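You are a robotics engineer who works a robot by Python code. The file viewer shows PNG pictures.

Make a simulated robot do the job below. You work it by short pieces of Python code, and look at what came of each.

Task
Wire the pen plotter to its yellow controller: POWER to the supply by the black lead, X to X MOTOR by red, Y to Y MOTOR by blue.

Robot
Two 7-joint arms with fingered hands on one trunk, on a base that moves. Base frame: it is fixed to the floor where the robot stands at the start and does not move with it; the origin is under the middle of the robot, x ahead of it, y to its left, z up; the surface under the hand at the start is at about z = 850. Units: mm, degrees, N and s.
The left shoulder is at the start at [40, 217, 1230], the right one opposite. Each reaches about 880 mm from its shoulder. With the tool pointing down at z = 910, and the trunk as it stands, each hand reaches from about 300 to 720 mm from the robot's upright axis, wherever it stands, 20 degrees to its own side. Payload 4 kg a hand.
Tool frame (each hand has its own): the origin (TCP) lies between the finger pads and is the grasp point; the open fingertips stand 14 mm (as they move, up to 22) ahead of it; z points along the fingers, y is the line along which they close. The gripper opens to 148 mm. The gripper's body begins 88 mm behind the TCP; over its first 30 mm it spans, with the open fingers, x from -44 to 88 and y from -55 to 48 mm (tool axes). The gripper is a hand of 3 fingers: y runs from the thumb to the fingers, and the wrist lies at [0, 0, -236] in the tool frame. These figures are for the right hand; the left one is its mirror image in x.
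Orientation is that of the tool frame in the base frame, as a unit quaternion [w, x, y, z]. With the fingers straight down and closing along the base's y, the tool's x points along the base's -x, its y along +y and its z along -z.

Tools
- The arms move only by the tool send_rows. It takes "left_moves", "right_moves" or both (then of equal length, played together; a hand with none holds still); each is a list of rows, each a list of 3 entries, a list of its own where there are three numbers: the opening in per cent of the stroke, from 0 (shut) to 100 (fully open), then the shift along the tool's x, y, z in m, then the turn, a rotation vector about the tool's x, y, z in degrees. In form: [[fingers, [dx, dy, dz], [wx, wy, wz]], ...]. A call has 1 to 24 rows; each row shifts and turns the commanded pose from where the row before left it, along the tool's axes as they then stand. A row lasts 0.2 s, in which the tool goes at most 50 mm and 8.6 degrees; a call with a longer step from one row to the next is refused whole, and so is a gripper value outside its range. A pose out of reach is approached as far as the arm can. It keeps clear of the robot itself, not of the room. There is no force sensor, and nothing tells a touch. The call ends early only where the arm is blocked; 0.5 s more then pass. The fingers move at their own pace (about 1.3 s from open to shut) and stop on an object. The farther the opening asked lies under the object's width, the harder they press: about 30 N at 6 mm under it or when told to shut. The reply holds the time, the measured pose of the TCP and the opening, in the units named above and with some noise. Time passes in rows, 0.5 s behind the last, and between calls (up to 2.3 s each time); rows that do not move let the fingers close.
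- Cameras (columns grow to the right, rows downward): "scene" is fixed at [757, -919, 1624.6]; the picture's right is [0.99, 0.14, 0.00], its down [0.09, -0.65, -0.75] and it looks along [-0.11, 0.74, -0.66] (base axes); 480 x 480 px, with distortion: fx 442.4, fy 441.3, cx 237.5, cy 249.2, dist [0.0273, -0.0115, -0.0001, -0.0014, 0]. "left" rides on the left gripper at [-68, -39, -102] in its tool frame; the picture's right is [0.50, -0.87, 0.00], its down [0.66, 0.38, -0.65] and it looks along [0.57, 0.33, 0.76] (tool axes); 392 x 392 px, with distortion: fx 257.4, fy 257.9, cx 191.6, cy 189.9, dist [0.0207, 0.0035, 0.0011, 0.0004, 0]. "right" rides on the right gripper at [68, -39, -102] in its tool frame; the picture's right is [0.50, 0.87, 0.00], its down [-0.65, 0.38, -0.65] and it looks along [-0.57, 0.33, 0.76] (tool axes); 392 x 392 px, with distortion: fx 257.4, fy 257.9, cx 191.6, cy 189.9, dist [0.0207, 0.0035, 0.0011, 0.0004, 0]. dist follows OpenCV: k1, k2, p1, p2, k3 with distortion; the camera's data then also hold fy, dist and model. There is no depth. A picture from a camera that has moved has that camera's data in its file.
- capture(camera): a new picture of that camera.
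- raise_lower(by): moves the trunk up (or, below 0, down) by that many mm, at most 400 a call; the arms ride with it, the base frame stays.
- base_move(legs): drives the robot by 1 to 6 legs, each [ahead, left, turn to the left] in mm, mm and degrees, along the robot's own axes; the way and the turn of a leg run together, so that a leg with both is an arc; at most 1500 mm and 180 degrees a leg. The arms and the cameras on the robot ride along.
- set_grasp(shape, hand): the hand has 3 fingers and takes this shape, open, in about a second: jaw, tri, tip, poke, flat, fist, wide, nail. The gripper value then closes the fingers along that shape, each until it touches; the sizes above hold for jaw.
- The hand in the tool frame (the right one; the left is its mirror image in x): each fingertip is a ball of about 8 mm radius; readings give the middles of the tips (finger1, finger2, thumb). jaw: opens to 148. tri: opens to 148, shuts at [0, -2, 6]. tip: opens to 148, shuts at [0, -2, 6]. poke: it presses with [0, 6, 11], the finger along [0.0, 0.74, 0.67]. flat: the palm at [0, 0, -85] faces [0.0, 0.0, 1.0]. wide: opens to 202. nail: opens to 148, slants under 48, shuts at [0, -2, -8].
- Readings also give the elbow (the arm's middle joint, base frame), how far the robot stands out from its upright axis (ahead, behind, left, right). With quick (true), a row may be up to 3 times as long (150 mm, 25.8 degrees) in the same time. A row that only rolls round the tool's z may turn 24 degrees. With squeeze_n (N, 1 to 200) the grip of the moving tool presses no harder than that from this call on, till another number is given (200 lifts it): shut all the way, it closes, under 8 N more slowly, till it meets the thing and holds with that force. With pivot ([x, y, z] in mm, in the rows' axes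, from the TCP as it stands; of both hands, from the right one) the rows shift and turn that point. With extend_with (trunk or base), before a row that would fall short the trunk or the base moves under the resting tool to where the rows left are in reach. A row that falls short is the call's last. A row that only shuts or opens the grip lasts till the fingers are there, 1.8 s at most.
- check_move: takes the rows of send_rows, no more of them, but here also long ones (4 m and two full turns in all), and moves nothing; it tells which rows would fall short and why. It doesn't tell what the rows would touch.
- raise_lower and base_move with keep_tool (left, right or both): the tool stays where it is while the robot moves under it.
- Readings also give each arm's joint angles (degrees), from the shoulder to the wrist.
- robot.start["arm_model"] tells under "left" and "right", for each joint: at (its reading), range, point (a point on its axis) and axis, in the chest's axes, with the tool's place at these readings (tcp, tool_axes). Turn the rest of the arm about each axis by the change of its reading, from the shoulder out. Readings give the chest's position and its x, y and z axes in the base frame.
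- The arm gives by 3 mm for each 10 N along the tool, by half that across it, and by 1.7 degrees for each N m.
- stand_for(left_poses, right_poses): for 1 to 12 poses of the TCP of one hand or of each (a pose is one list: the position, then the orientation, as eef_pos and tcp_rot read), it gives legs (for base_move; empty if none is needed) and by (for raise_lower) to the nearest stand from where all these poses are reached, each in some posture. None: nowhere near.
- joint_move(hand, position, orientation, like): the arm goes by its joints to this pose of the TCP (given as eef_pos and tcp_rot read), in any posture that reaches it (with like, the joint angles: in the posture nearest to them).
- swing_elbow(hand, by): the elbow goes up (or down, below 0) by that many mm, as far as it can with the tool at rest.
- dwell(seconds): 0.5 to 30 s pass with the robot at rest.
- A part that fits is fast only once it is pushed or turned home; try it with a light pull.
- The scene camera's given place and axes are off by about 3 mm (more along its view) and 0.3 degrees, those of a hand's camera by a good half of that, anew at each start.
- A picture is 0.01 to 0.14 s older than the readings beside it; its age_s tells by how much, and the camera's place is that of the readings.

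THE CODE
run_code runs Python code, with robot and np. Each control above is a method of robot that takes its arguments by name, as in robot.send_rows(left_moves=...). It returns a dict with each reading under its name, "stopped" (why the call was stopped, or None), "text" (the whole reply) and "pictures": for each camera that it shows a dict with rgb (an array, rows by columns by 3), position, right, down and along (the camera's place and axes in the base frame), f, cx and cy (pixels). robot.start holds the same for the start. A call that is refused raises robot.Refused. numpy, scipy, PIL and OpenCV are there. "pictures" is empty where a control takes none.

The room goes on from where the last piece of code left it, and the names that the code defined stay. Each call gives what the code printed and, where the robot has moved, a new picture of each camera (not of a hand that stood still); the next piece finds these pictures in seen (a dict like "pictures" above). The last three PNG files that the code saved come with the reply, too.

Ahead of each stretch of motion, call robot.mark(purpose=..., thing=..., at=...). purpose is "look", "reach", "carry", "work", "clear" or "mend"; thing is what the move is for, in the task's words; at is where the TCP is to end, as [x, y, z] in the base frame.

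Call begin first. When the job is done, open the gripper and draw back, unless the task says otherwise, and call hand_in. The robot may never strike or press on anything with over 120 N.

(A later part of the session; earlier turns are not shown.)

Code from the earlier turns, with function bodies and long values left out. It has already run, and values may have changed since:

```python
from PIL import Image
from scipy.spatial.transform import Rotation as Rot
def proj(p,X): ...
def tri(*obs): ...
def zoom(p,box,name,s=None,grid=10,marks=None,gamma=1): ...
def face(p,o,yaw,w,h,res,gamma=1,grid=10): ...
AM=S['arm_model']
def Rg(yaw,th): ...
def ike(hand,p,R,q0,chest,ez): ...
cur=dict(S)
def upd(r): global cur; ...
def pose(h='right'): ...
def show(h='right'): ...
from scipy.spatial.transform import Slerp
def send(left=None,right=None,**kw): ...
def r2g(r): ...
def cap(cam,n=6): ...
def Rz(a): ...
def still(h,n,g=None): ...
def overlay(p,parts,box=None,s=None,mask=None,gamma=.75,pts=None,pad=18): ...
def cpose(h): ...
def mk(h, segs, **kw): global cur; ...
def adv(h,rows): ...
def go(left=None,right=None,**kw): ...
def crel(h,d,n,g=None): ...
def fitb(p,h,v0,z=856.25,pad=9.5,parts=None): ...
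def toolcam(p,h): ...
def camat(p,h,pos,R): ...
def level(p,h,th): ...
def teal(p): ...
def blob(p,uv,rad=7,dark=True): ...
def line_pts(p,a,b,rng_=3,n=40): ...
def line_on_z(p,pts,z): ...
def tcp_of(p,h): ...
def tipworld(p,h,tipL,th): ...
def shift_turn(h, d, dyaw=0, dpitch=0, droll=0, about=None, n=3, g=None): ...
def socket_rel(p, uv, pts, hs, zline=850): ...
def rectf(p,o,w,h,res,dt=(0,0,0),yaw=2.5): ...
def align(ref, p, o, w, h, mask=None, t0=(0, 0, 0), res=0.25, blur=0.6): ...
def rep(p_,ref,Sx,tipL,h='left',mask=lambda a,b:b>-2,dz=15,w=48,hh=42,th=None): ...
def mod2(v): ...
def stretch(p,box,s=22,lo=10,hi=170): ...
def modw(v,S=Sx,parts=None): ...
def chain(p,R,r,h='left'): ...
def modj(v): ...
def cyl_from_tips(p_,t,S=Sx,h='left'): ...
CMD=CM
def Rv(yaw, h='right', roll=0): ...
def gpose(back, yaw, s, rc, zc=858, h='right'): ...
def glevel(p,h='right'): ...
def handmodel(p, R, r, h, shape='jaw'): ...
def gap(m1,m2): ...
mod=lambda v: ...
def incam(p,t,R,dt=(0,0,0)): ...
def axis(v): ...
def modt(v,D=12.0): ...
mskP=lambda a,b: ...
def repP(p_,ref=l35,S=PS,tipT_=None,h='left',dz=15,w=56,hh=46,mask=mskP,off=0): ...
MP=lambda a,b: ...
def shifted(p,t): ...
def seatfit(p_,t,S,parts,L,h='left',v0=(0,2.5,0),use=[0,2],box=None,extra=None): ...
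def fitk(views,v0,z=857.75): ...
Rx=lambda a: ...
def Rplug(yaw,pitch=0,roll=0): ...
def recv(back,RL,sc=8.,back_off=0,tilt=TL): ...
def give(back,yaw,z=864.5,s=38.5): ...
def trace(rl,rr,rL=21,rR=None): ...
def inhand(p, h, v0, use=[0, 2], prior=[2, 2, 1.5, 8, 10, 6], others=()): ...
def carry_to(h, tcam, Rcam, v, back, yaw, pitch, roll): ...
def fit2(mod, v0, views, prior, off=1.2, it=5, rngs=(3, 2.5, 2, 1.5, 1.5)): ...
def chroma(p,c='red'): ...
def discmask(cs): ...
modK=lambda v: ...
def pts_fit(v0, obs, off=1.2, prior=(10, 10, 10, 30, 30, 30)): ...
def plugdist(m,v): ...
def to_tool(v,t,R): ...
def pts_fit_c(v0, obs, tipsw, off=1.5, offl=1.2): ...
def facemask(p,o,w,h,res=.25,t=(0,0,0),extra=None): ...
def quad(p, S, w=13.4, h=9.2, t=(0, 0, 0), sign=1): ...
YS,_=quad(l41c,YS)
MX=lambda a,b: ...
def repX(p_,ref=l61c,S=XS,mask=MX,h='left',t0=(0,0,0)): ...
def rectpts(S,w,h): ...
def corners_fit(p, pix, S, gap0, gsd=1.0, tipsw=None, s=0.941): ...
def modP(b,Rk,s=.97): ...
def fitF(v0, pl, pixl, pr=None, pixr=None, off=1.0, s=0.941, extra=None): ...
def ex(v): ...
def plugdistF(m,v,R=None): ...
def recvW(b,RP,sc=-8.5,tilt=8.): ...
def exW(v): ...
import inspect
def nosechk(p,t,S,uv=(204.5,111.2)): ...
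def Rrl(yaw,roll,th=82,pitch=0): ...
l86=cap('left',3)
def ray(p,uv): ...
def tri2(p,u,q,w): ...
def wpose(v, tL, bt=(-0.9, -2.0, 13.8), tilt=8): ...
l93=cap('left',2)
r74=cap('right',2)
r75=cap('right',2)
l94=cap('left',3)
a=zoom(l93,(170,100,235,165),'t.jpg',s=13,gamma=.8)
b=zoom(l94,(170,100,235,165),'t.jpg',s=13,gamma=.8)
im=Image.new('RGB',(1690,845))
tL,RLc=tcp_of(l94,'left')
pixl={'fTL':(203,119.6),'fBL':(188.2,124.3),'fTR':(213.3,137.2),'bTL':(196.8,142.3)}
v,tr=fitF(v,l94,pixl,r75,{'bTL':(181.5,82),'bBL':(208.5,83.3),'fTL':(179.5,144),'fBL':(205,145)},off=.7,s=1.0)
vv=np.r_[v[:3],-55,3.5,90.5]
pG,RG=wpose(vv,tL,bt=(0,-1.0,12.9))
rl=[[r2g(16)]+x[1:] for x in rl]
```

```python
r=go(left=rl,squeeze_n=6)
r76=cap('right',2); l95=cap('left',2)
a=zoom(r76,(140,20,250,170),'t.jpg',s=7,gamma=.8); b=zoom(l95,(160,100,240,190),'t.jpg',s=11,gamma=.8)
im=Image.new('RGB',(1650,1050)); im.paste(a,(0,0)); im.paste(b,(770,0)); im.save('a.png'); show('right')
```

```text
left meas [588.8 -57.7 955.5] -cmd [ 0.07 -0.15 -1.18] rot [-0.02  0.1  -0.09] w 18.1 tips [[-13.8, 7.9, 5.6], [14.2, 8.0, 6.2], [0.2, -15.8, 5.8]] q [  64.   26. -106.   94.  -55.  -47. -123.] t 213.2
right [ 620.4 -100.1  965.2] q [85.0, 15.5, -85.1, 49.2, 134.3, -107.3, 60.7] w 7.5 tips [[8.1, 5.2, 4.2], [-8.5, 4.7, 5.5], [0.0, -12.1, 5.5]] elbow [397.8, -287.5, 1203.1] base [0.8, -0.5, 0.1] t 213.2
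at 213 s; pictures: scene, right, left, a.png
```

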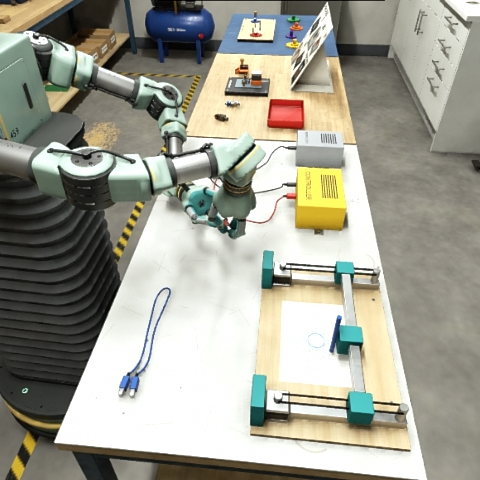

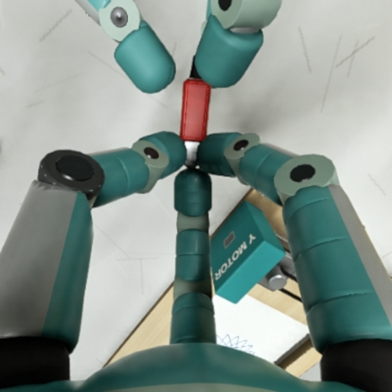

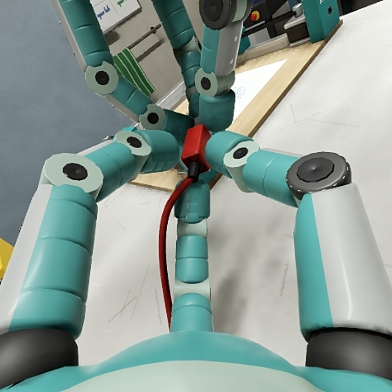

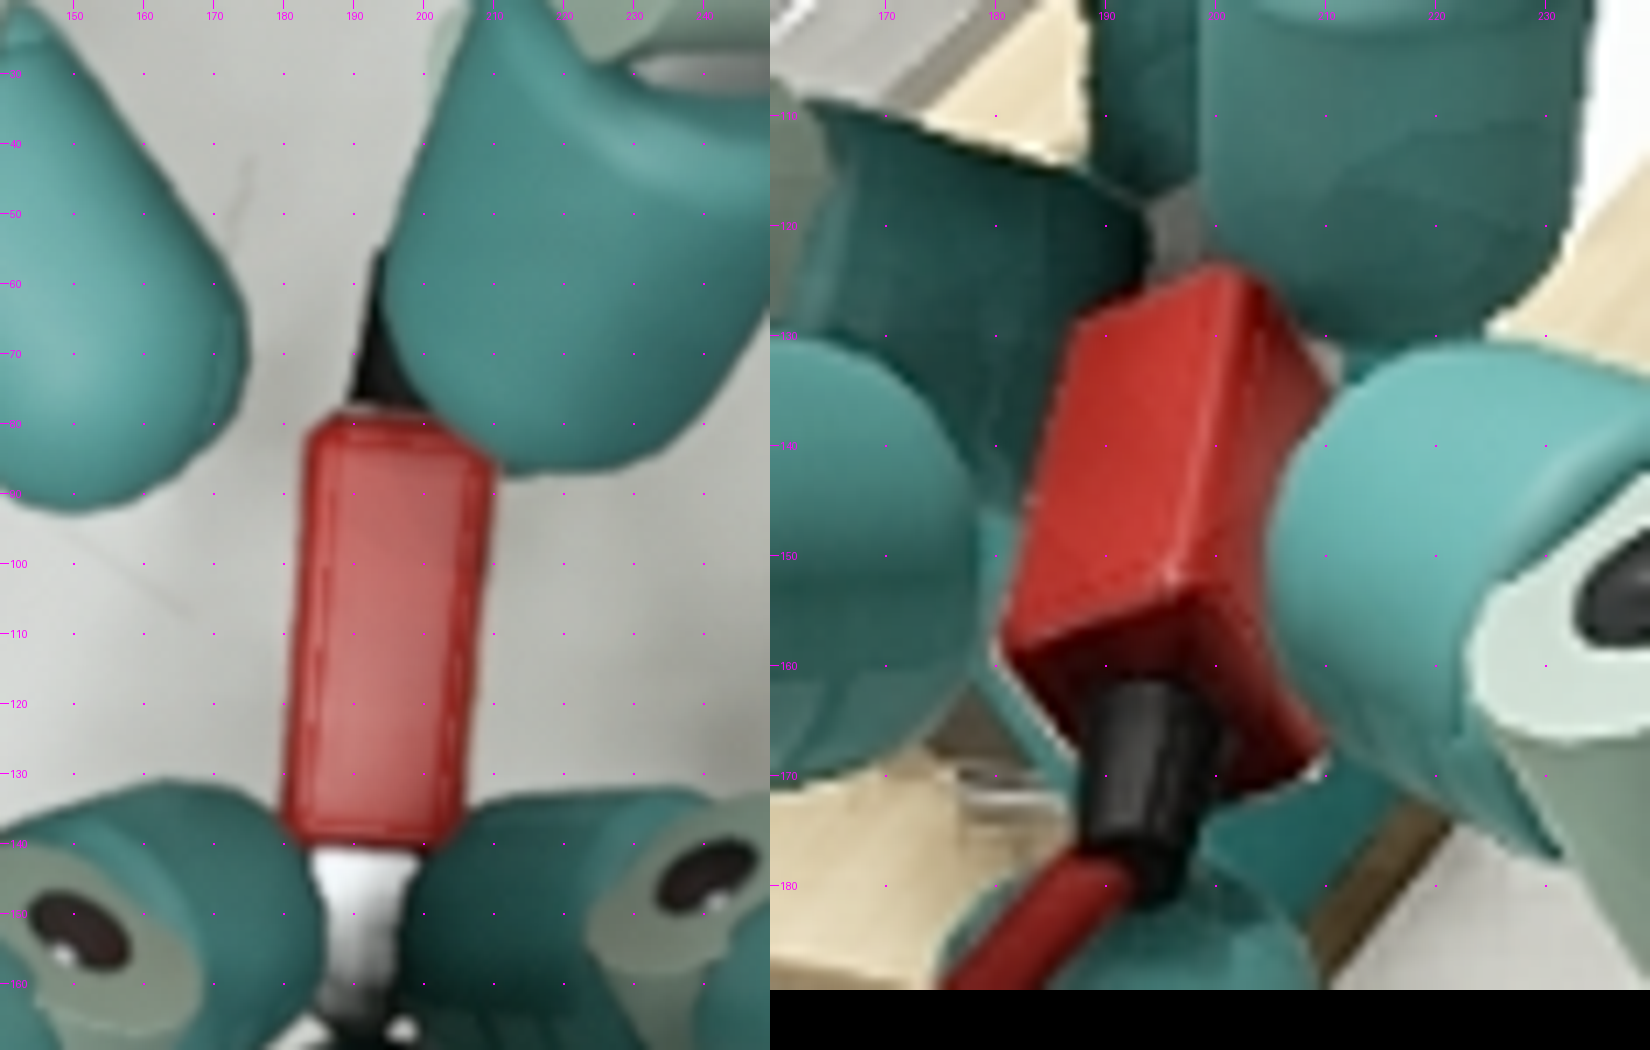

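```python
tL,RLc=tcp_of(l95,'left'); TW=tL+np.array(cur['left_fingertips'])@RLc.T
pixl={'fTL':(202.3,122.5),'fBL':(186.6,128.2),'fTR':(212.5,137.5),'bTL':(197.5,151.8),'bBL':(179.5,158.3),'bTR':(210.8,168.2),'rel':(193.3,177.8)}
v,tr=fitF(v,l95,pixl,r76,{'bTL':(183.3,77.3),'bBL':(210.5,79.3),'fTL':(179.7,139.8),'fBL':(205.3,141)},off=.7,s=1.0)
print(RLc.T@(v[:3]-tL), RLc.T@Rplug(*v[3:])[:,0]); print((TW-v[:3])@Rplug(*v[3:]))
tR,RR=tcp_of(r76,'right'); print((tR+tr+np.array(cur['right_fingertips'])@RR.T-v[:3])@Rplug(*v[3:]))
```

```text
plug [596.66 -65.82 953.7  -57.43   8.74  89.85  -0.05  -1.26  -0.44] sd [0.67 0.41 0.43 0.6  0.78 1.27] res [-0.8 -2.6 -1.6 -0.3  1.7  1.7 -0.2 -0.6 -0.2  0.1  0.3  1.8  0.   0.4
  0.3  1.1 -1.4  0.9  0.9 -0.8 -0.7 -0.6 -0.1 -1.8 -0.6]
[ 2.63 -0.73 11.64] [-0.09 -0.18  0.98]
[[ -5.98  17.15  -7.15]
 [ -7.94 -10.79  -7.76]
 [ -2.79   2.47  15.92]]
[[37.76  2.69 -8.93]
 [50.51 -4.83 -1.29]
 [36.91  1.38 10.15]]
at 213 s; pictures: none, as the robot has not moved
```

```python
vv=np.r_[v[:3],-56.5,6,90]
pG,RG=wpose(vv,tL,bt=(0.3,-1.0,13.0)); print(CMD['left'][1].T@(pG-CMD['left'][0]))
rl=mk('left',[[(pG,RG,r2g(16))]],n=1,ease=False)+still('left',1,r2g(16))+still('left',1,0)
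r=go(left=rl,squeeze_n=6)
r77=cap('right',2); l96=cap('left',2)
a=zoom(r77,(140,20,250,170),'t.jpg',s=7,gamma=.8); b=zoom(l96,(160,100,240,190),'t.jpg',s=11,gamma=.8)
im=Image.new('RGB',(1650,1050)); im.paste(a,(0,0)); im.paste(b,(770,0)); im.save('a.png'); show('right')
```

```text
[ 2.88  0.61 -1.33]
left meas [588.2 -56.2 953.2] -cmd [-0.19  0.09 -0.53] rot [-0.27  0.08 -0.1 ] w 1.9 tips [[-9.3, 4.9, 5.7], [10.4, 5.9, 6.6], [0.2, -7.8, 6.0]] q [  62.   26. -106.   91.  -63.  -47. -115.] t 215.1
right [ 620.4 -100.1  965.3] q [85.0, 15.5, -85.1, 49.2, 134.3, -107.3, 60.7] w 6.7 tips [[8.9, 5.1, 6.3], [-9.5, 5.0, 5.9], [0.0, -12.1, 5.5]] elbow [397.8, -287.5, 1203.1] base [0.8, -0.5, 0.1] t 215.1
at 215 s; pictures: scene, left, a.png
```

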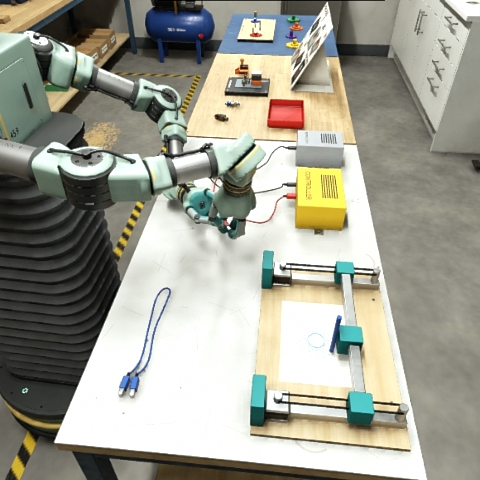

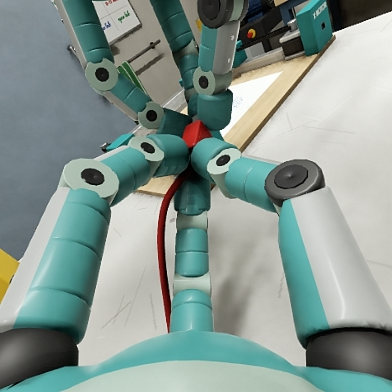

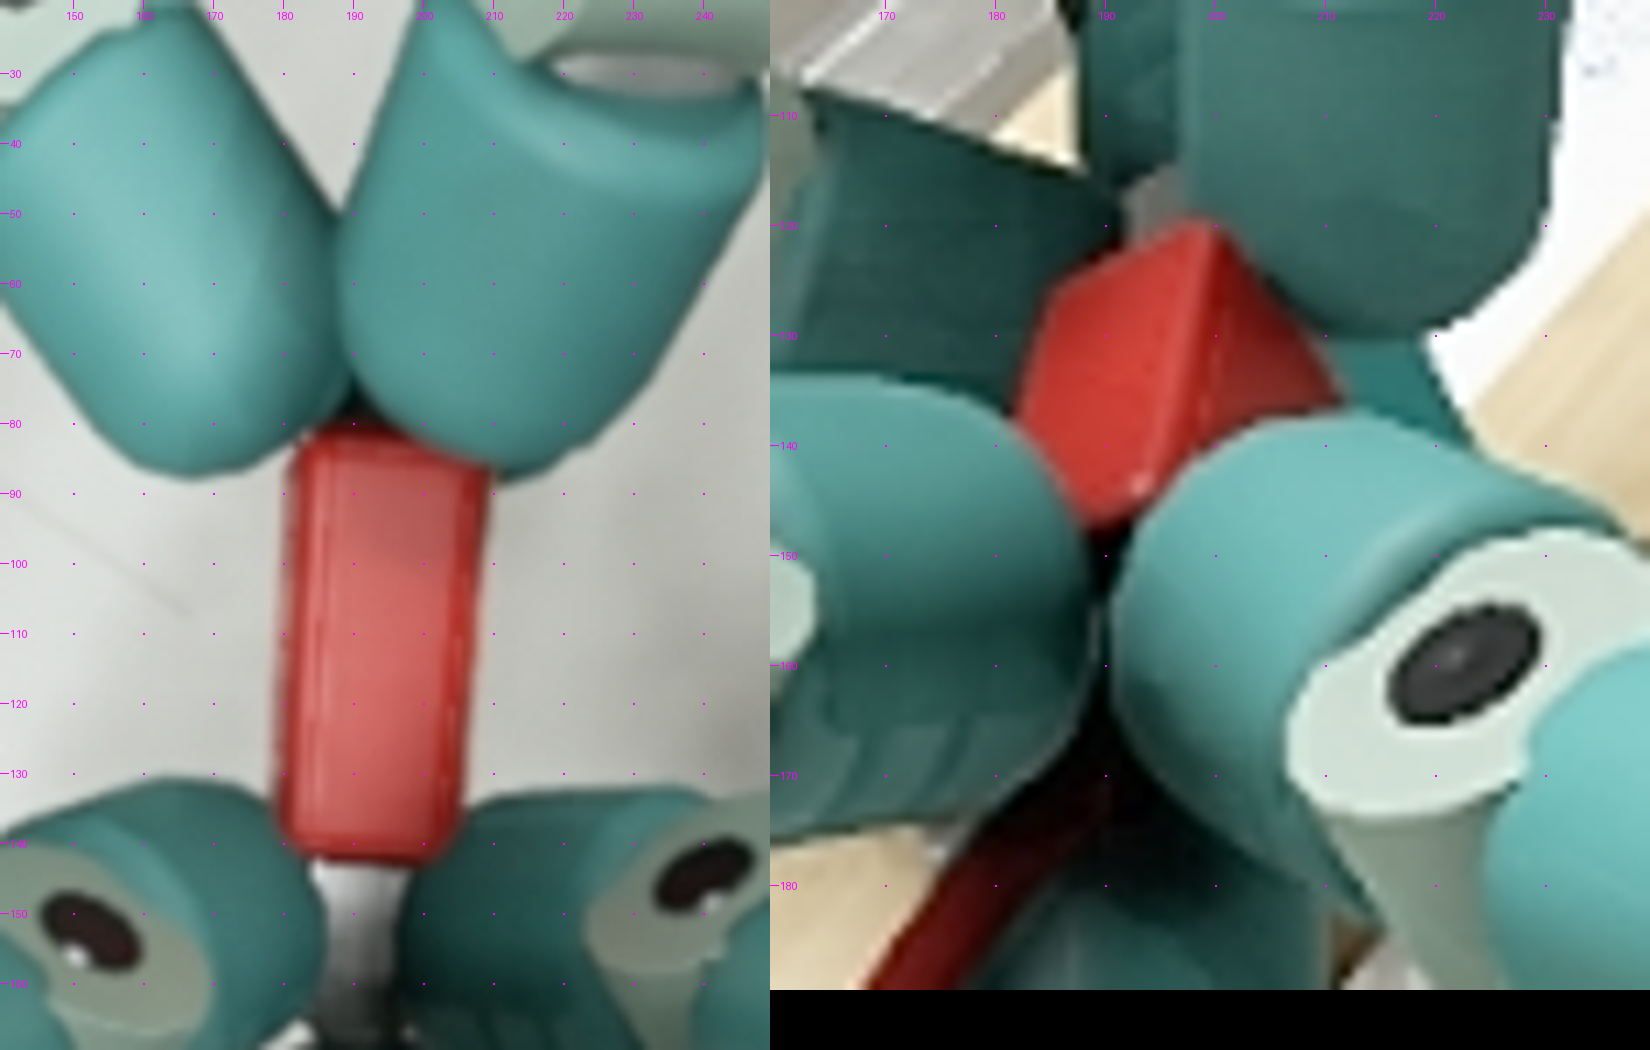

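```python
robot.mark(purpose='clear',thing='other red lead plug (right lets go)',at=[630,-115,994])
r=go(right=still('right',1,r2g(19)))
l97=cap('left',2); r78=cap('right',2)
a=zoom(r78,(140,20,250,190),'t.jpg',s=6,gamma=.8); b=zoom(l97,(160,100,240,190),'t.jpg',s=11,gamma=.8)
im=Image.new('RGB',(1540,1020)); im.paste(a,(0,0)); im.paste(b,(660,0)); im.save('a.png'); show('left')
```

```text
right meas [ 620.4 -100.   965.2] -cmd [0.23 1.81 1.36] rot [-0.25 -0.05 -0.03] w 22.4 tips [[16.0, 9.4, 6.1], [-15.7, 9.0, 5.1], [-0.5, -19.7, 5.5]] q [  85.   16.  -85.   49.  134. -107.   61.] t 216.4
left [588.  -56.5 953.3] q [62.2, 25.7, -105.5, 90.7, -62.9, -47.2, -115.1] w 1.1 tips [[-8.6, 4.7, 7.1], [10.4, 5.9, 6.6], [0.2, -7.8, 6.0]] elbow [339.3, 348.6, 1064.6] base [0.8, -0.5, 0.1] t 216.4
at 216 s; pictures: scene, right, a.png
```

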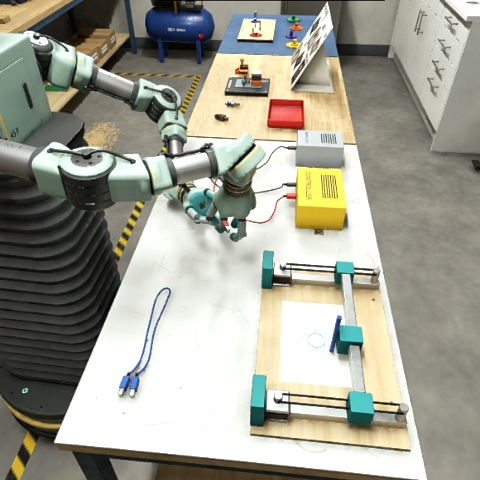

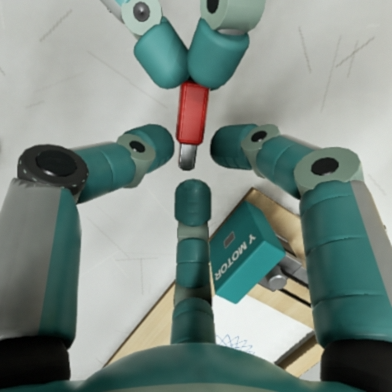

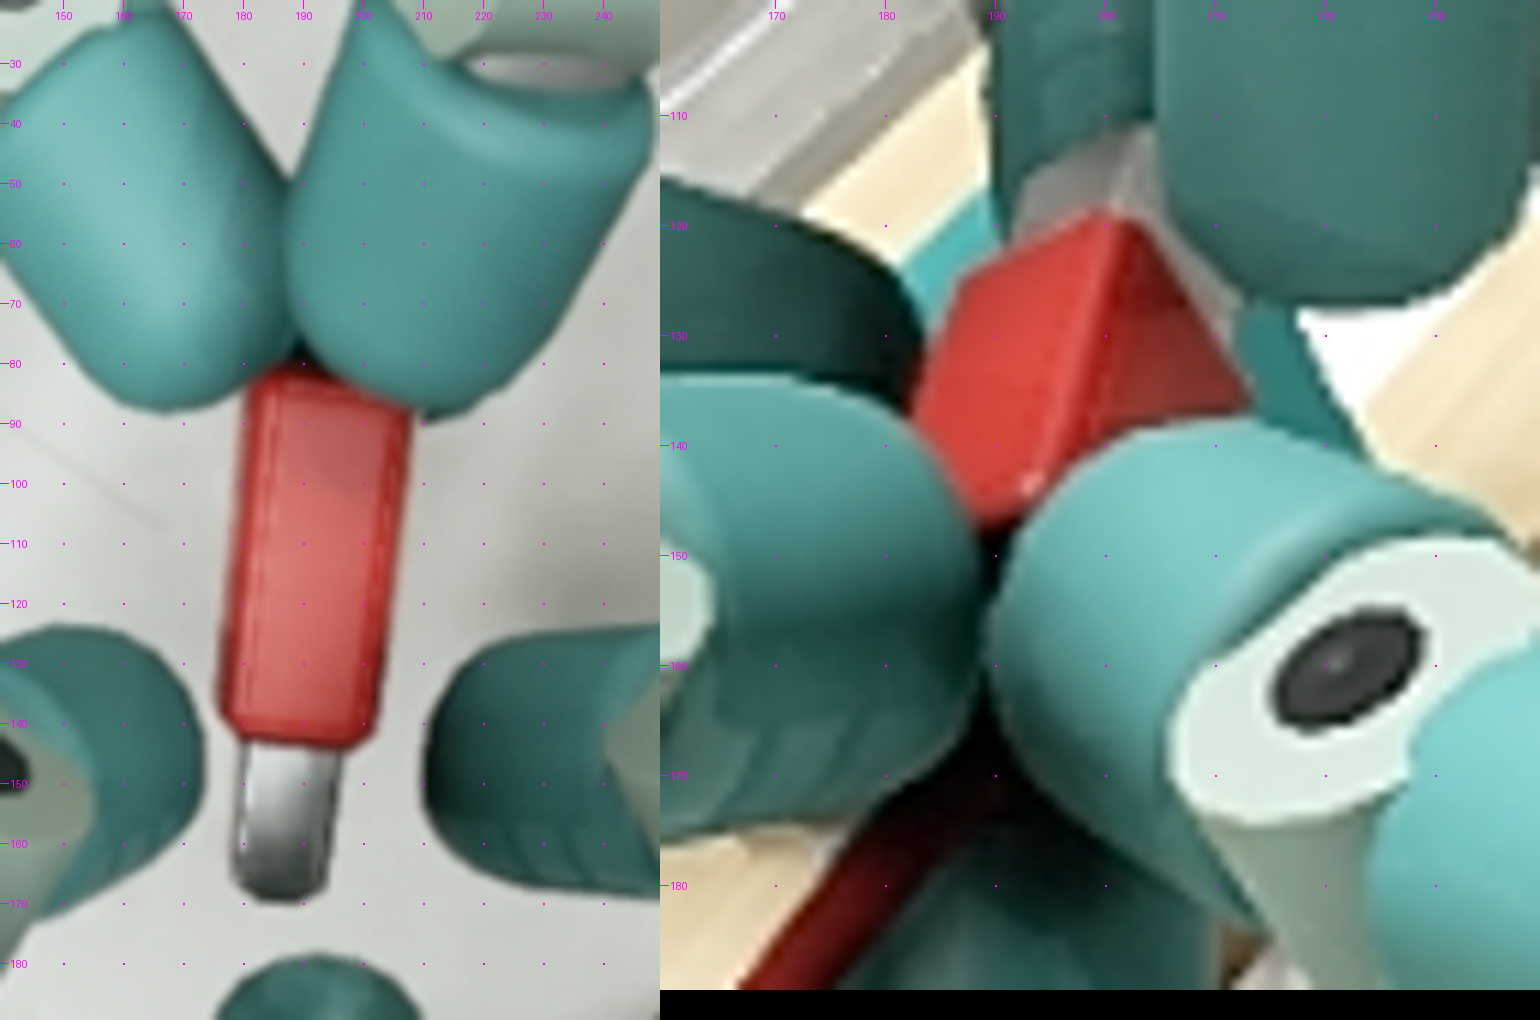

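```python
l97=cap('left',5); r78=cap('right',5)
tL,RLc=tcp_of(l97,'left'); TW=tL+np.array(cur['left_fingertips'])@RLc.T
pixl={'fTL':(201.1,118.1),'fBL':(186.6,125.4),'fTR':(213.6,135.9),'bTL':(193.6,145),'nTL':(203.1,110.9),'nBL':(192.4,115.7)}
v,tr=fitF(v,l97,pixl,r78,{'bTL':(180.9,79),'fTL':(175.7,142.5),'fBL':(202.2,144.5),'nTL':(178,169.2),'nBL':(193.5,170.3)},off=.7,s=1.0)
print(RLc.T@(v[:3]-tL), RLc.T@Rplug(*v[3:])[:,0]); print((TW-v[:3])@Rplug(*v[3:]))
bT,MT=to_tool(v,tL,RLc)
a=overlay(shifted(r78,tr),modP(v[:3],Rplug(*v[3:6]),.99),box=(140,20,250,190),s=6); b=overlay(l97,modP(v[:3],Rplug(*v[3:6]),.99),box=(160,100,240,190),s=11)
im=Image.new('RGB',(1540,1020)); im.paste(a,(0,0)); im.paste(b,(660,0)); im.save('a.png')
print({k:cur[k] for k in cur if 'stand' in k or 'chest' in k or 'out' in k or 'trunk' in k})
```

```text
plug [595.81 -66.72 954.39 -59.87   6.32  86.44  -0.57  -0.4   -1.2 ] sd [0.7  0.51 0.48 0.56 0.74 1.53] res [ 0.  -0.5 -1.4  0.4  0.4  0.9  0.4 -0.2 -1.1 -0.7  0.5 -0.3  0.7  2.8
  0.7 -0.1 -1.9  0.1  0.3 -1.9 -0.6 -1.8 -0.8 -0.6 -1.7]
[-0.09 -0.68 13.38] [-0.   -0.19  0.98]
[[ -7.16   8.79  -3.49]
 [ -7.98 -10.09  -5.8 ]
 [ -5.85  -0.81   8.39]]
back [-0.09 -0.68 13.38] tip [-0.26 -8.02 50.35] yaw,pitch,roll with the hand at Rg(0,76) [ 0.26 -2.77 86.28]
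{"right joints allow a turn about the tool's z of": [130.0, -250.0], 'trunk travel left (down, up)': [-400.0, 106.0], 'stands out': [714.0, 276.0, 422.0, 355.0], 'chest position': [6.2, -0.6, 1228.2], 'chest axes': [[1.0, 0.0, -0.0053], [0.0, 1.0, 0.0], [0.0053, 0.0, 1.0]]}
at 216 s; pictures: a.png
```

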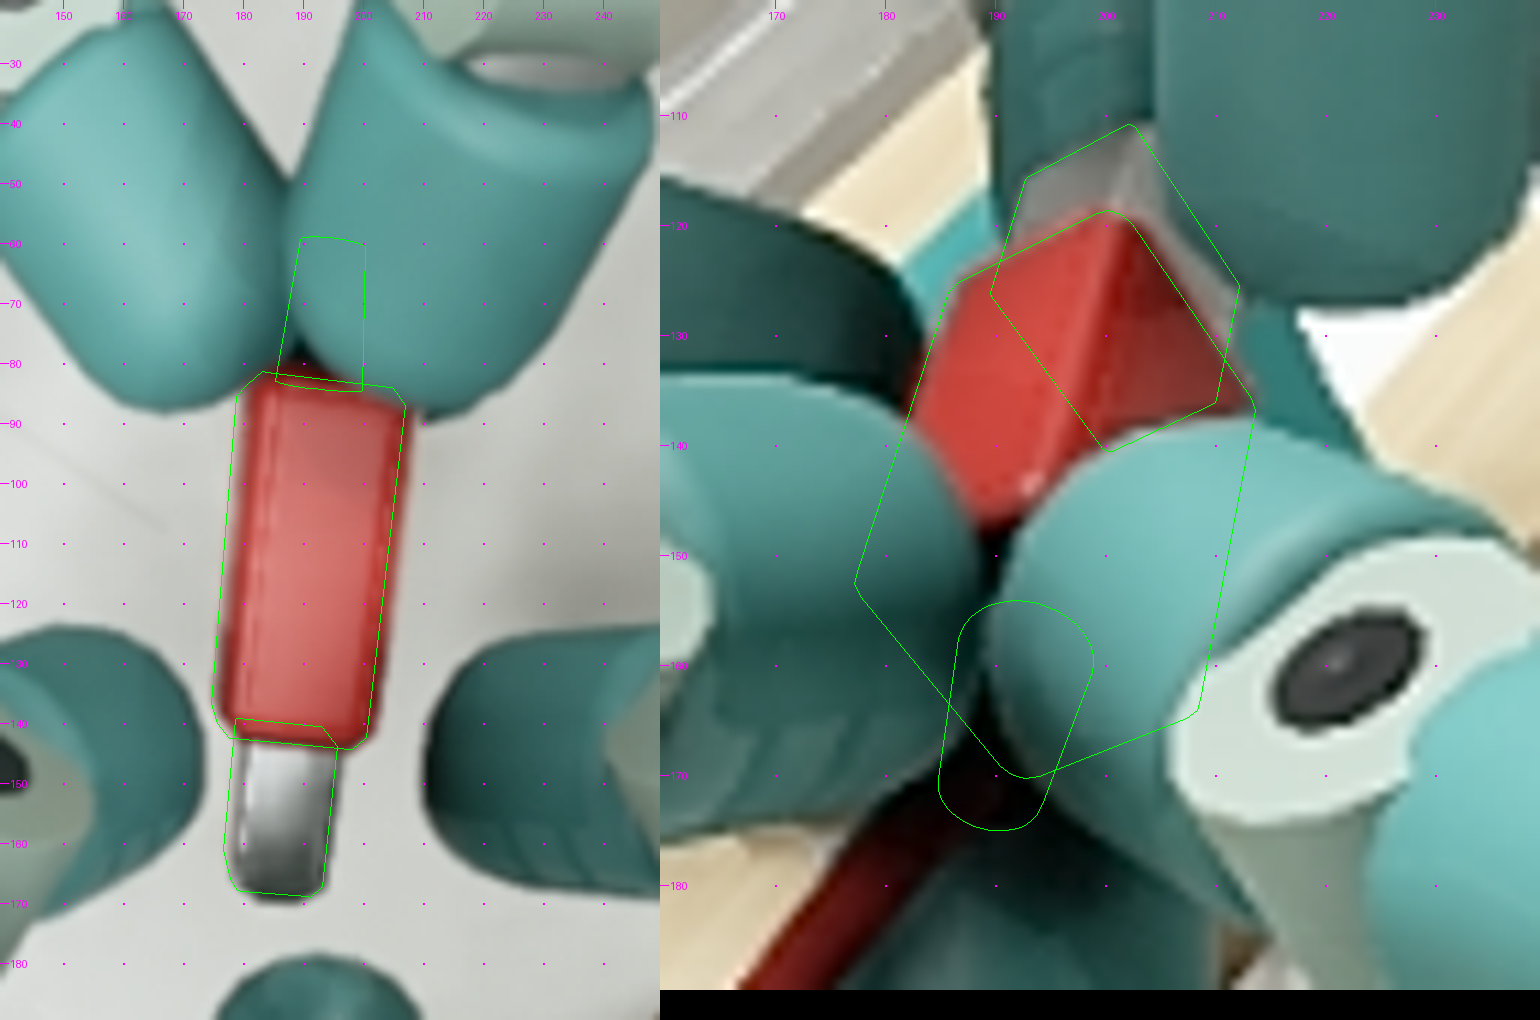

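```python
XM=np.array([723.4,-495.9,886.2]); YM=np.array([706.2,-155.5,888.])
vH=v; tipT=bT+38.5*MT[:,0]
print(AM['left']['range'])
def ins(S,gap,yaw=2.5):
    R=Rplug(yaw,0,0)@(MT@Rx(-90)).T; return S-gap*Rz(yaw)[:,0]-R@tipT,R
q0=[45,24,-69,76,-20,-59,-70]
for by in (-380,-420,-450,-500):
    ch=np.array([6.2,by,1228.])
    for nm,S in (('XM',XM),('YM',YM),('Y',YS)):
        for g in (40,-18):
            p,R=ins(S,g); q,e,el=ike('left',p,R,q0,ch,1070); print(by,nm,g,q.round(),round(e,1),el.round())
print(Rot.from_matrix(ins(XM,0)[1]@Rg(2.5,79).T).as_rotvec()*57.3)
```

```text
[[-66.0, 170.0], [-23.0, 147.0], [-147.0, 147.0], [2.0, 144.0], [-164.0, 164.0], [-164.0, 164.0], [-172.0, 172.0]]
-380 XM 40 [  65.  -13. -116.   63.   26. -100.  -36.] 0.0 [ 352. -273. 1069.]
-380 XM -18 [  64.  -17. -114.   45.   18.  -81.  -44.] 0.0 [ 344. -294. 1069.]
-380 YM 40 [  59.   41. -104.  104.   -4.  -87.  -45.] 0.0 [ 291.   55. 1070.]
-380 YM -18 [  60.   37. -100.   91.   -6.  -75.  -49.] 0.0 [ 307.   36. 1070.]
-380 Y 40 [ 44.  56. -71.  70. -51. -26. -41.] 0.0 [ 208.  124. 1070.]
-380 Y -18 [ 53.  46. -78.  51. -71. -20. -20.] 0.0 [ 264.   83. 1070.]
-420 XM 40 [  66.   -7. -115.   72.   25. -104.  -34.] 0.0 [ 364. -270. 1069.]
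-420 XM -18 [  65.   -9. -113.   56.   17.  -86.  -43.] 0.0 [ 361. -286. 1069.]
-420 YM 40 [ 55.  46. -99. 103.  -9. -79. -48.] 0.0 [ 264.   43. 1070.]
-420 YM -18 [ 58.  42. -96.  91. -11. -68. -51.] 0.0 [ 286.   21. 1070.]
-420 Y 40 [ 43.  56. -68.  63. -72. -20. -24.] 0.0 [ 206.   85. 1070.]
-420 Y -18 [  50.   44.  -64.   40.   51.   15. -169.] 0.0 [ 265.   33. 1056.]
-450 XM 40 [  66.   -2. -115.   77.   24. -105.  -34.] 0.0 [ 369. -270. 1070.]
-450 XM -18 [  66.   -4. -112.   63.   16.  -88.  -42.] 0.0 [ 368. -283. 1070.]
-450 YM 40 [ 52.  50. -94. 103. -14. -73. -51.] 0.0 [ 244.   30. 1070.]
-450 YM -18 [ 55.  45. -93.  90. -15. -63. -53.] 0.0 [ 271.    7. 1070.]
-450 Y 40 [  34.   51.  -43.   56.   44.    9. -169.] 0.0 [ 196.   41. 1038.]
-450 Y -18 [  55.   41.  -79.   26.   39.   26. -152.] 0.0 [ 287.  -11. 1068.]
-500 XM 40 [  66.    6. -114.   85.   21. -106.  -34.] 0.0 [ 371. -269. 1070.]
-500 XM -18 [  66.    4. -110.   71.   13.  -89.  -42.] 0.0 [ 372. -281. 1070.]
-500 YM 40 [ 46.  55. -86. 100. -20. -62. -53.] 0.0 [ 211.    2. 1070.]
-500 YM -18 [ 52.  50. -87.  88. -21. -54. -54.] 0.0 [ 246.  -22. 1070.]
-500 Y 40 [  46.   53.  -67.   39.   36.   24. -153.] 0.0 [ 227.   -8. 1068.]
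-500 Y -18 [  53.   35.  -19.   11.  -47.   33. -124.] 17.9 [ 302.  -78. 1070.]
[ 3.72  0.4  -0.26]
at 216 s; pictures: none, as the robot has not moved
```

```python
p,R=cpose('right'); f=Rz(-58)[:,0]
Rp=Rv(-90)
S2=Slerp([0,1],Rot.from_matrix([R,Rp]))
rr=mk('right',[[(p+f*7+[0,0,10],R,r2g(22)),(p+f*18+[0,0,32],R,r2g(23)),([575,-190,1000],S2(.55).as_matrix(),r2g(21)),([505,-225,965],Rp,r2g(19))]],n=17)
pl,Rl=cpose('left')
def leftfor(tip,yaw,pitch,roll): R=Rplug(yaw,pitch,roll)@(MT@Rx(-90)).T; return np.array(tip,float)-R@tipT,R
w=[leftfor([638,-88,952],-40,3,56)+(0,),leftfor([652,-72,944],-20,0,26)+(0,),leftfor([658,-58,935],-3,-2,2)+(0,)]
rl=still('left',3)+mk('left',[w],n=17)
rr=rr+still('right',3,r2g(19))
print(max(np.linalg.norm(x[2]) for x in rl),max(np.linalg.norm(x[2]) for x in rr))
print(robot.check_move(left_moves=rl,right_moves=rr)['text'])
trace(rl,rr)
```

```text
6.27087810157507 2.919573445050219
every row is in reach
left fingertips at the last pose, as now bent (base frame): [[613.0, -46.0, 933.0], [612.0, -65.0, 930.0], [614.0, -57.0, 945.0]]
right fingertips at the last pose, as now bent (base frame): [[520.0, -215.0, 959.0], [504.0, -242.0, 959.0], [488.0, -214.0, 959.0]]
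[588. -56. 954.] [ 623. -106.  970.] [(('th0', 'th0'), np.float64(26.2))] low 867.0 950.0
[588. -56. 954.] [ 628. -112.  987.] [(('f10', 'f10'), np.float64(38.6))] low 867.0 966.0
[588. -56. 954.] [ 630. -119.  996.] [(('f10', 'f10'), np.float64(47.6))] low 867.0 975.0
[589. -56. 953.] [ 627. -128.  997.] [(('f10', 'f10'), np.float64(53.3))] low 869.0 977.0
[591. -56. 953.] [ 622. -137.  998.] [(('th0', 'f10'), np.float64(59.5))] low 872.0 978.0
[593. -56. 952.] [ 615. -148.  999.] [(('th0', 'f10'), np.float64(62.1))] low 877.0 979.0
[594. -56. 952.] [ 607. -159.  999.] [(('th0', 'f10'), np.float64(66.9))] low 884.0 980.0
[596. -56. 951.] [ 597. -169. 1000.] [(('th0', 'f10'), np.float64(74.0))] low 891.0 981.0
[597. -56. 950.] [ 587. -179. 1000.] [(('th1', 'f10'), np.float64(80.6))] low 896.0 982.0
[598. -56. 950.] [ 578. -188. 1000.] [(('th0', 'f10'), np.float64(86.7))] low 896.0 982.0
[599. -56. 949.] [ 569. -195.  999.] [(('th1', 'f10'), np.float64(91.3))] low 896.0 982.0
[601. -56. 948.] [ 559. -201.  996.] [(('th2', 'f11'), np.float64(93.7))] low 897.0 980.0
[601. -55. 947.] [ 548. -208.  991.] [(('th2', 'f11'), np.float64(97.3))] low 899.0 975.0
[602. -55. 946.] [ 536. -213.  985.] [(('th2', 'f12'), np.float64(100.2))] low 901.0 969.0
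[603. -55. 945.] [ 524. -218.  977.] [(('pal', 'cam'), np.float64(94.1))] low 903.0 962.0
[604. -55. 944.] [ 512. -223.  969.] [(('pal', 'cam'), np.float64(85.4))] low 904.0 954.0
[605. -55. 943.] [ 505. -225.  965.] [(('pal', 'cam'), np.float64(80.4))] low 906.0 950.0
[605. -55. 941.] [ 505. -225.  965.] [(('pal', 'cam'), np.float64(78.6))] low 907.0 950.0
[606. -55. 940.] [ 505. -225.  965.] [(('pal', 'cam'), np.float64(77.1))] low 910.0 950.0
[606. -56. 939.] [ 505. -225.  965.] [(('pal', 'cam'), np.float64(76.4))] low 911.0 950.0
at 216 s; pictures: scene
```

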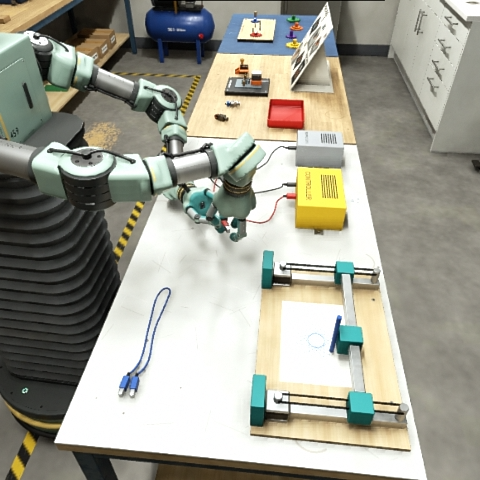

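```python
robot.mark(purpose='carry',thing='red lead plug to X MOTOR',at=[665,-497,885])
r=go(left=rl,right=rr)
l98=cap('left',6)
a=zoom(l97,(165,100,235,175),'t.jpg',s=11,gamma=.8); b=zoom(l98,(165,100,235,175),'t.jpg',s=11,gamma=.8)
im=Image.new('RGB',(1540,825)); im.paste(a,(0,0)); im.paste(b,(770,0)); im.save('a.png')
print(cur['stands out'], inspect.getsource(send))
```

```text
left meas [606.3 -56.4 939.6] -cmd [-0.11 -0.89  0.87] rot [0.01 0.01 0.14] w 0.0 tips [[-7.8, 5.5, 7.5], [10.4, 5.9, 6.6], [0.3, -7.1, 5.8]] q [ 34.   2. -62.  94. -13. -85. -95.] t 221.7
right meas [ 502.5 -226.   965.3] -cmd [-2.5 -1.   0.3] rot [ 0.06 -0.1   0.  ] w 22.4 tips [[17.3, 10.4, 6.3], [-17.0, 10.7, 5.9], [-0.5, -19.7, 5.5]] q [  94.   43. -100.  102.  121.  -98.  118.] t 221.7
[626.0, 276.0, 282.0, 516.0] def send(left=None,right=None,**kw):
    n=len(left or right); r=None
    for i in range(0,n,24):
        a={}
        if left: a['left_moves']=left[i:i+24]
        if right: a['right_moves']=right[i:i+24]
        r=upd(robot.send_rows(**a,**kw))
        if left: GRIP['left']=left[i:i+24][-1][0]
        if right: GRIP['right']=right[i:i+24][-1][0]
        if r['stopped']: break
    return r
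at 222 s; pictures: scene, right, left, a.png
```

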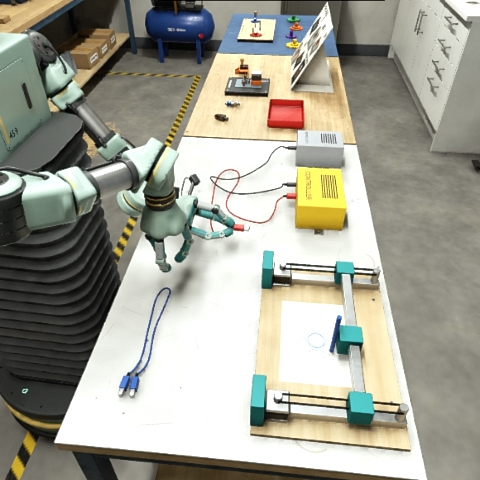

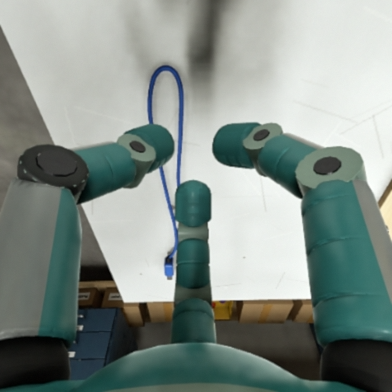

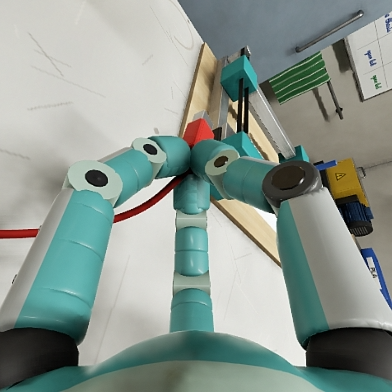

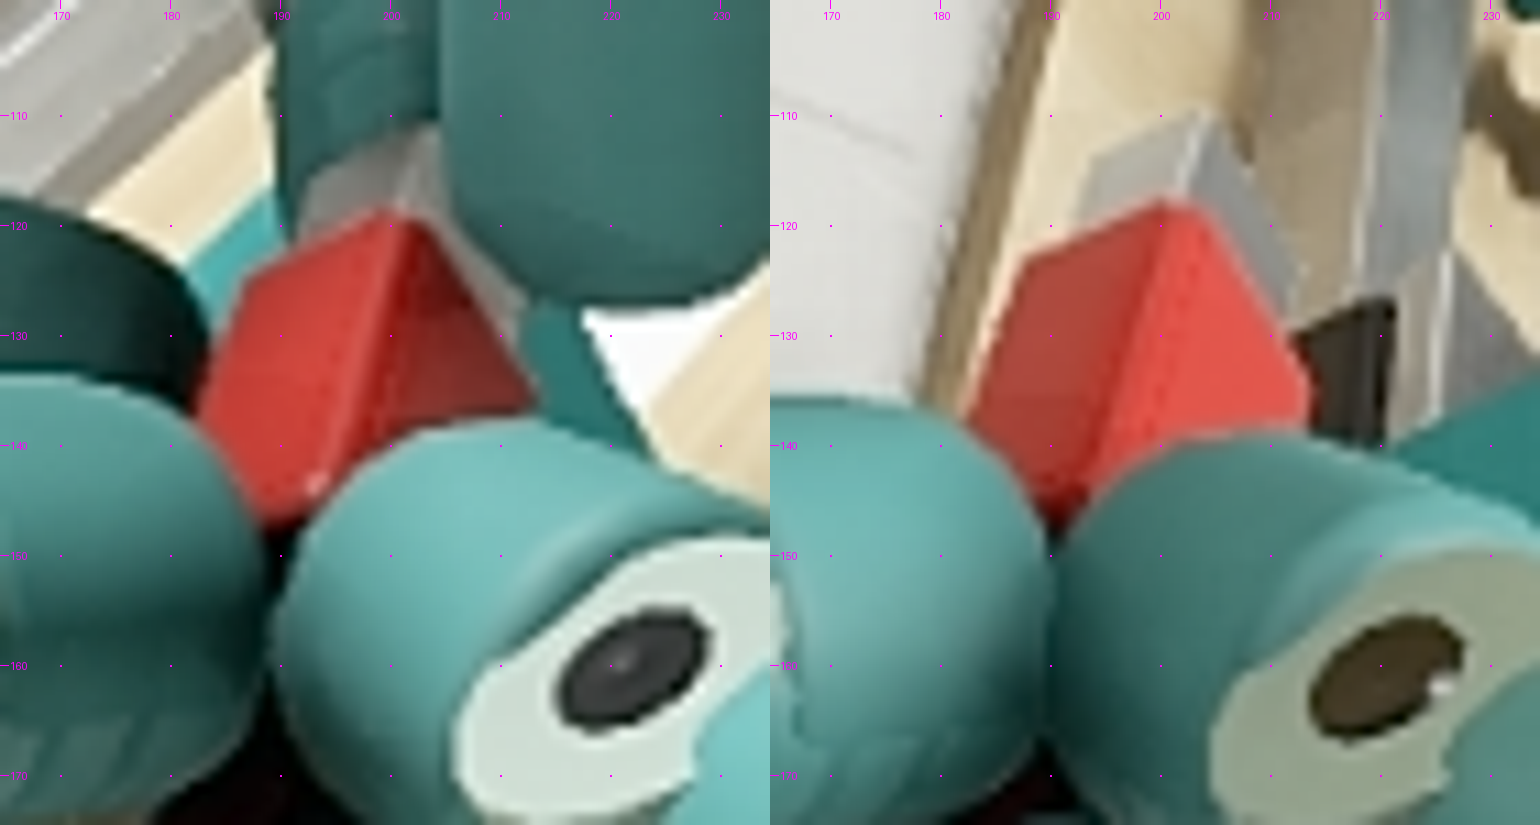

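```python
def drive(legs):
    b0=np.array(cur['robot x, y, heading'],float); r=upd(robot.base_move(legs=legs)); b1=np.array(cur['robot x, y, heading'],float)
    Q=Rz(b1[2]-b0[2])
    for h in ('left','right'):
        p,R=CMD[h]; CMD[h]=(np.r_[b1[:2],0]+Q@(p-np.r_[b0[:2],0]),Q@R); pm,Rm=pose(h)
        print(h,'meas',pm,'-cmd',pm-CMD[h][0],np.degrees(Rot.from_matrix(Rm@CMD[h][1].T).as_rotvec()),cur[h+'_fingertips'],cur[h+'_width'])
    print(b1,r['stopped'],cur['time_s'],[l for l in r['text'].split('\n') if ':' not in l]); return r
r=drive([[0,-440,0]])
l99=cap('left',6); r79=cap('right',4); s1=cap('scene',6)
a=zoom(l98,(165,100,235,175),'t.jpg',s=11,gamma=.8); b=zoom(l99,(165,100,235,175),'t.jpg',s=11,gamma=.8)
im=Image.new('RGB',(1540,825)); im.paste(a,(0,0)); im.paste(b,(770,0)); im.save('a.png')
zoom(l99,(120,0,320,200),'b.png',s=5,gamma=.8,marks=proj(l99,[XM]))
```

```text
left meas [ 603.5 -500.6  939.4] -cmd [ 2.91 -0.09  0.67] [ 0.1  -0.12  0.07] [[-7.8, 5.5, 7.5], [10.4, 5.9, 6.6], [0.3, -7.1, 5.8]] 0.0
right meas [ 499.3 -668.4  965.5] -cmd [2.18 0.34 0.5 ] [ 0.21 -0.14  0.19] [[17.3, 10.4, 6.3], [-17.0, 10.7, 5.9], [-0.5, -19.7, 5.5]] 22.4
[  -4.3 -438.1   -0.6] None 225.1 []
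at 225 s; pictures: scene, right, left, a.png, b.png
```

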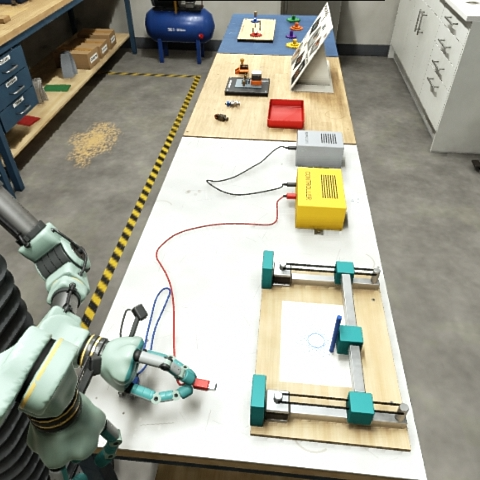

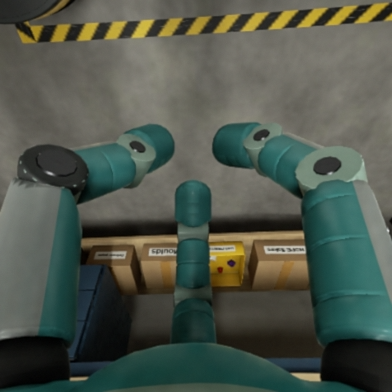

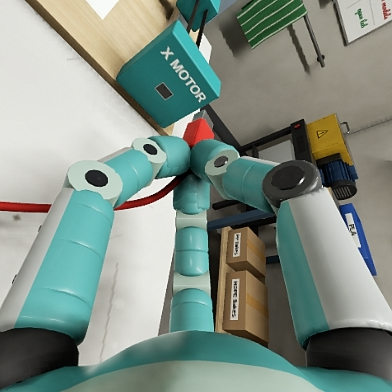

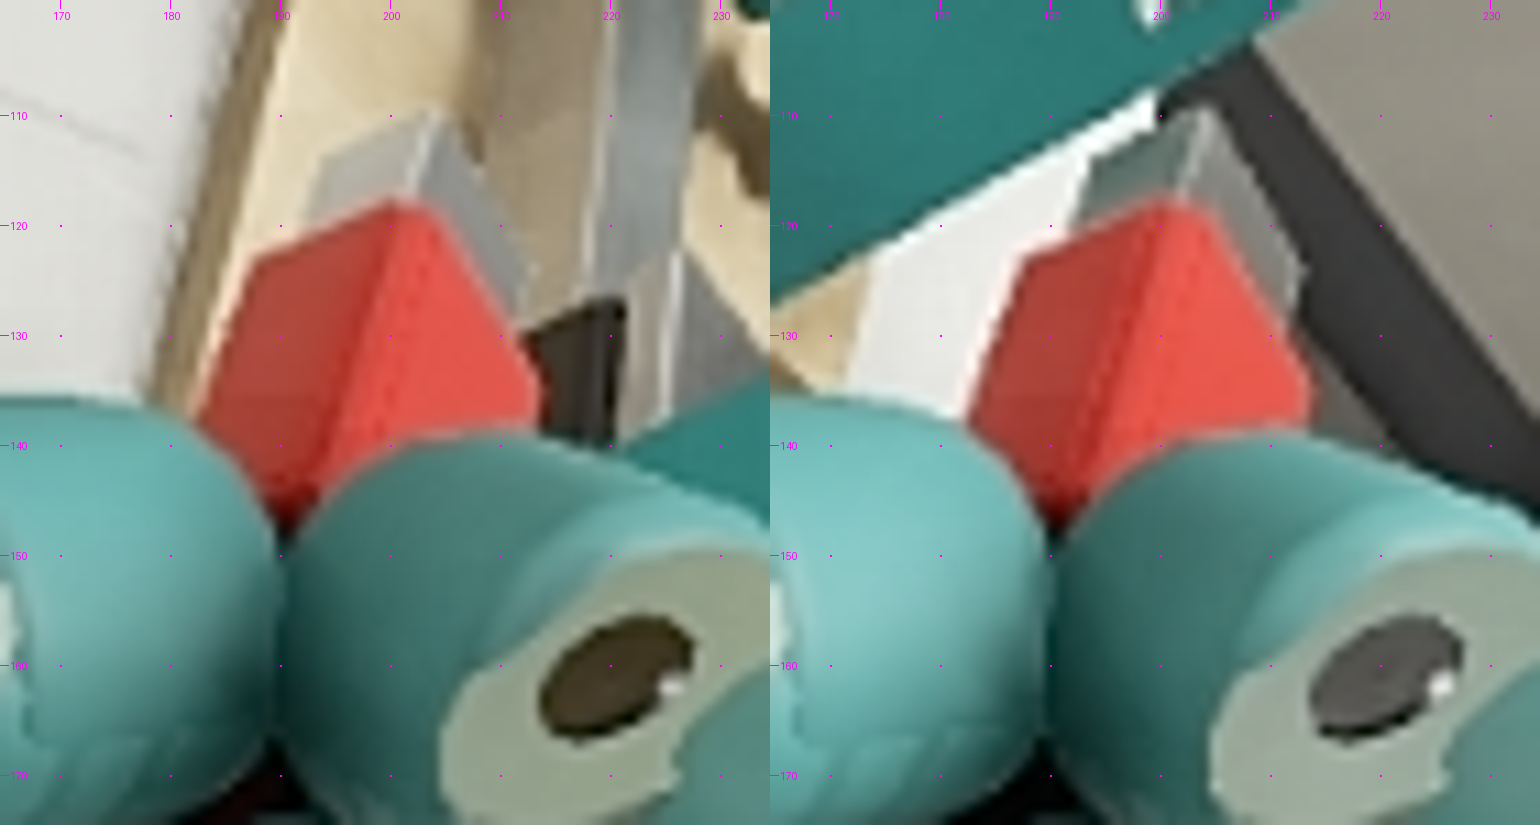

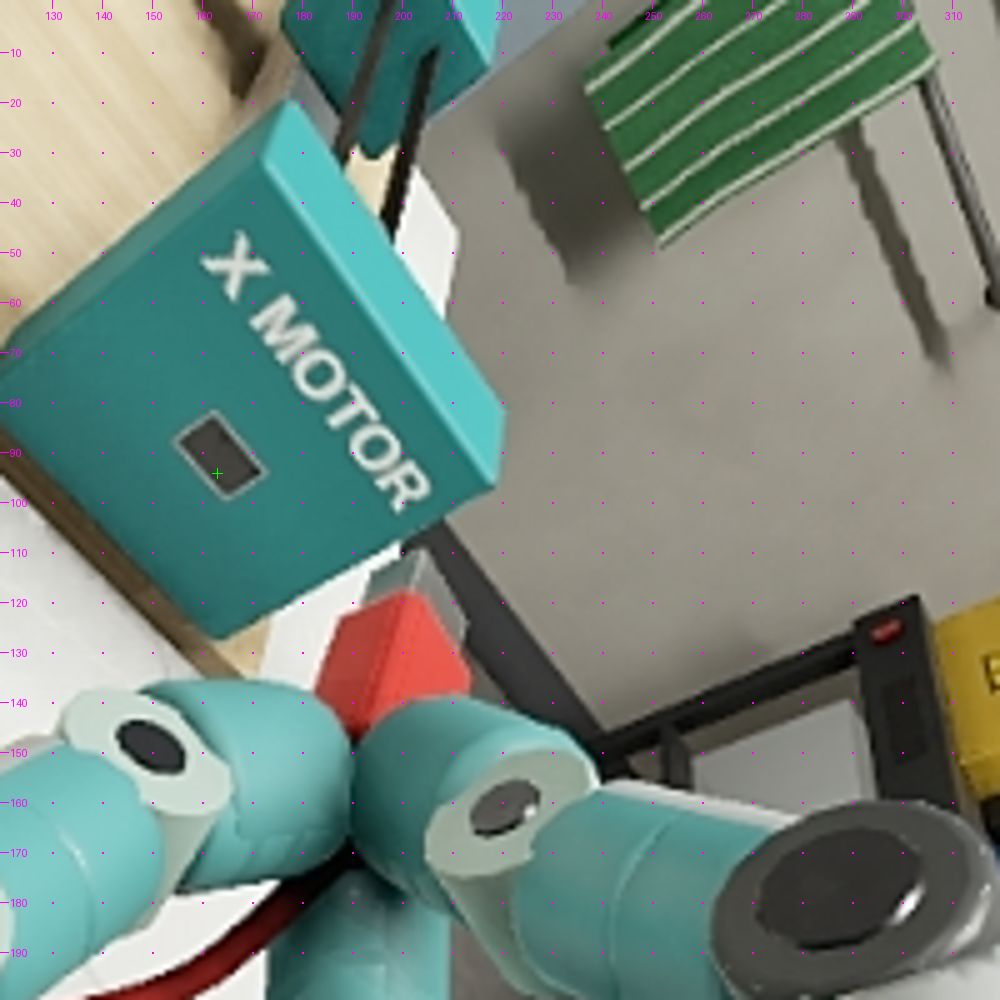

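```python
for h in ('left','right'): CMD[h]=(CMD[h][0]+[2.7,0,0],CMD[h][1])
ims=[face(l86,YM+[0,0,10],2.5,90,100,.18,.8),face(r74,YM+[0,0,10],2.5,90,100,.18,.8),face(l99,XM+[0,0,10],2.5,90,100,.18,.8)]
im=Image.new('RGB',(1500,556))
for i,a in enumerate(ims): im.paste(a,(500*i,0))
im.save('a.png')
Y1,_=quad(l86,YM); Y2,_=quad(r74,YM); Y3,_=quad(r78,YM)
X1,vq=quad(l99,XM+[0,0,2.5])
print(tri((l86,proj(l86,[Y1])[0]),(r74,proj(r74,[Y2])[0]),(r78,proj(r78,[Y3])[0])))
print(X1)
```

```text
socket [ 1.17  1.36 11.91  8.02  0.11] [0.27 0.19 0.54 0.38 2.93] (28, 0.23423475273617725)
socket [ 0.79 -1.89 16.11 10.69 -2.38] [0.35 0.36 0.7  0.72 4.15] (45, 0.20390807806049113)
socket [ 0.95 -0.5  16.11 13.45  0.98] [0.34 0.32 0.7  0.65 3.59] (45, 0.06825310021696068)
socket [ 2.06  0.09 12.61  8.52 -0.21] [0.11 0.09 0.22 0.19 1.27] (47, 0.08312579132384174)
(array([ 704.06, -152.91,  890.46]), [0.2, 0.4, 0.4])
[ 723.31 -493.84  888.79]
at 225 s; pictures: a.png
```

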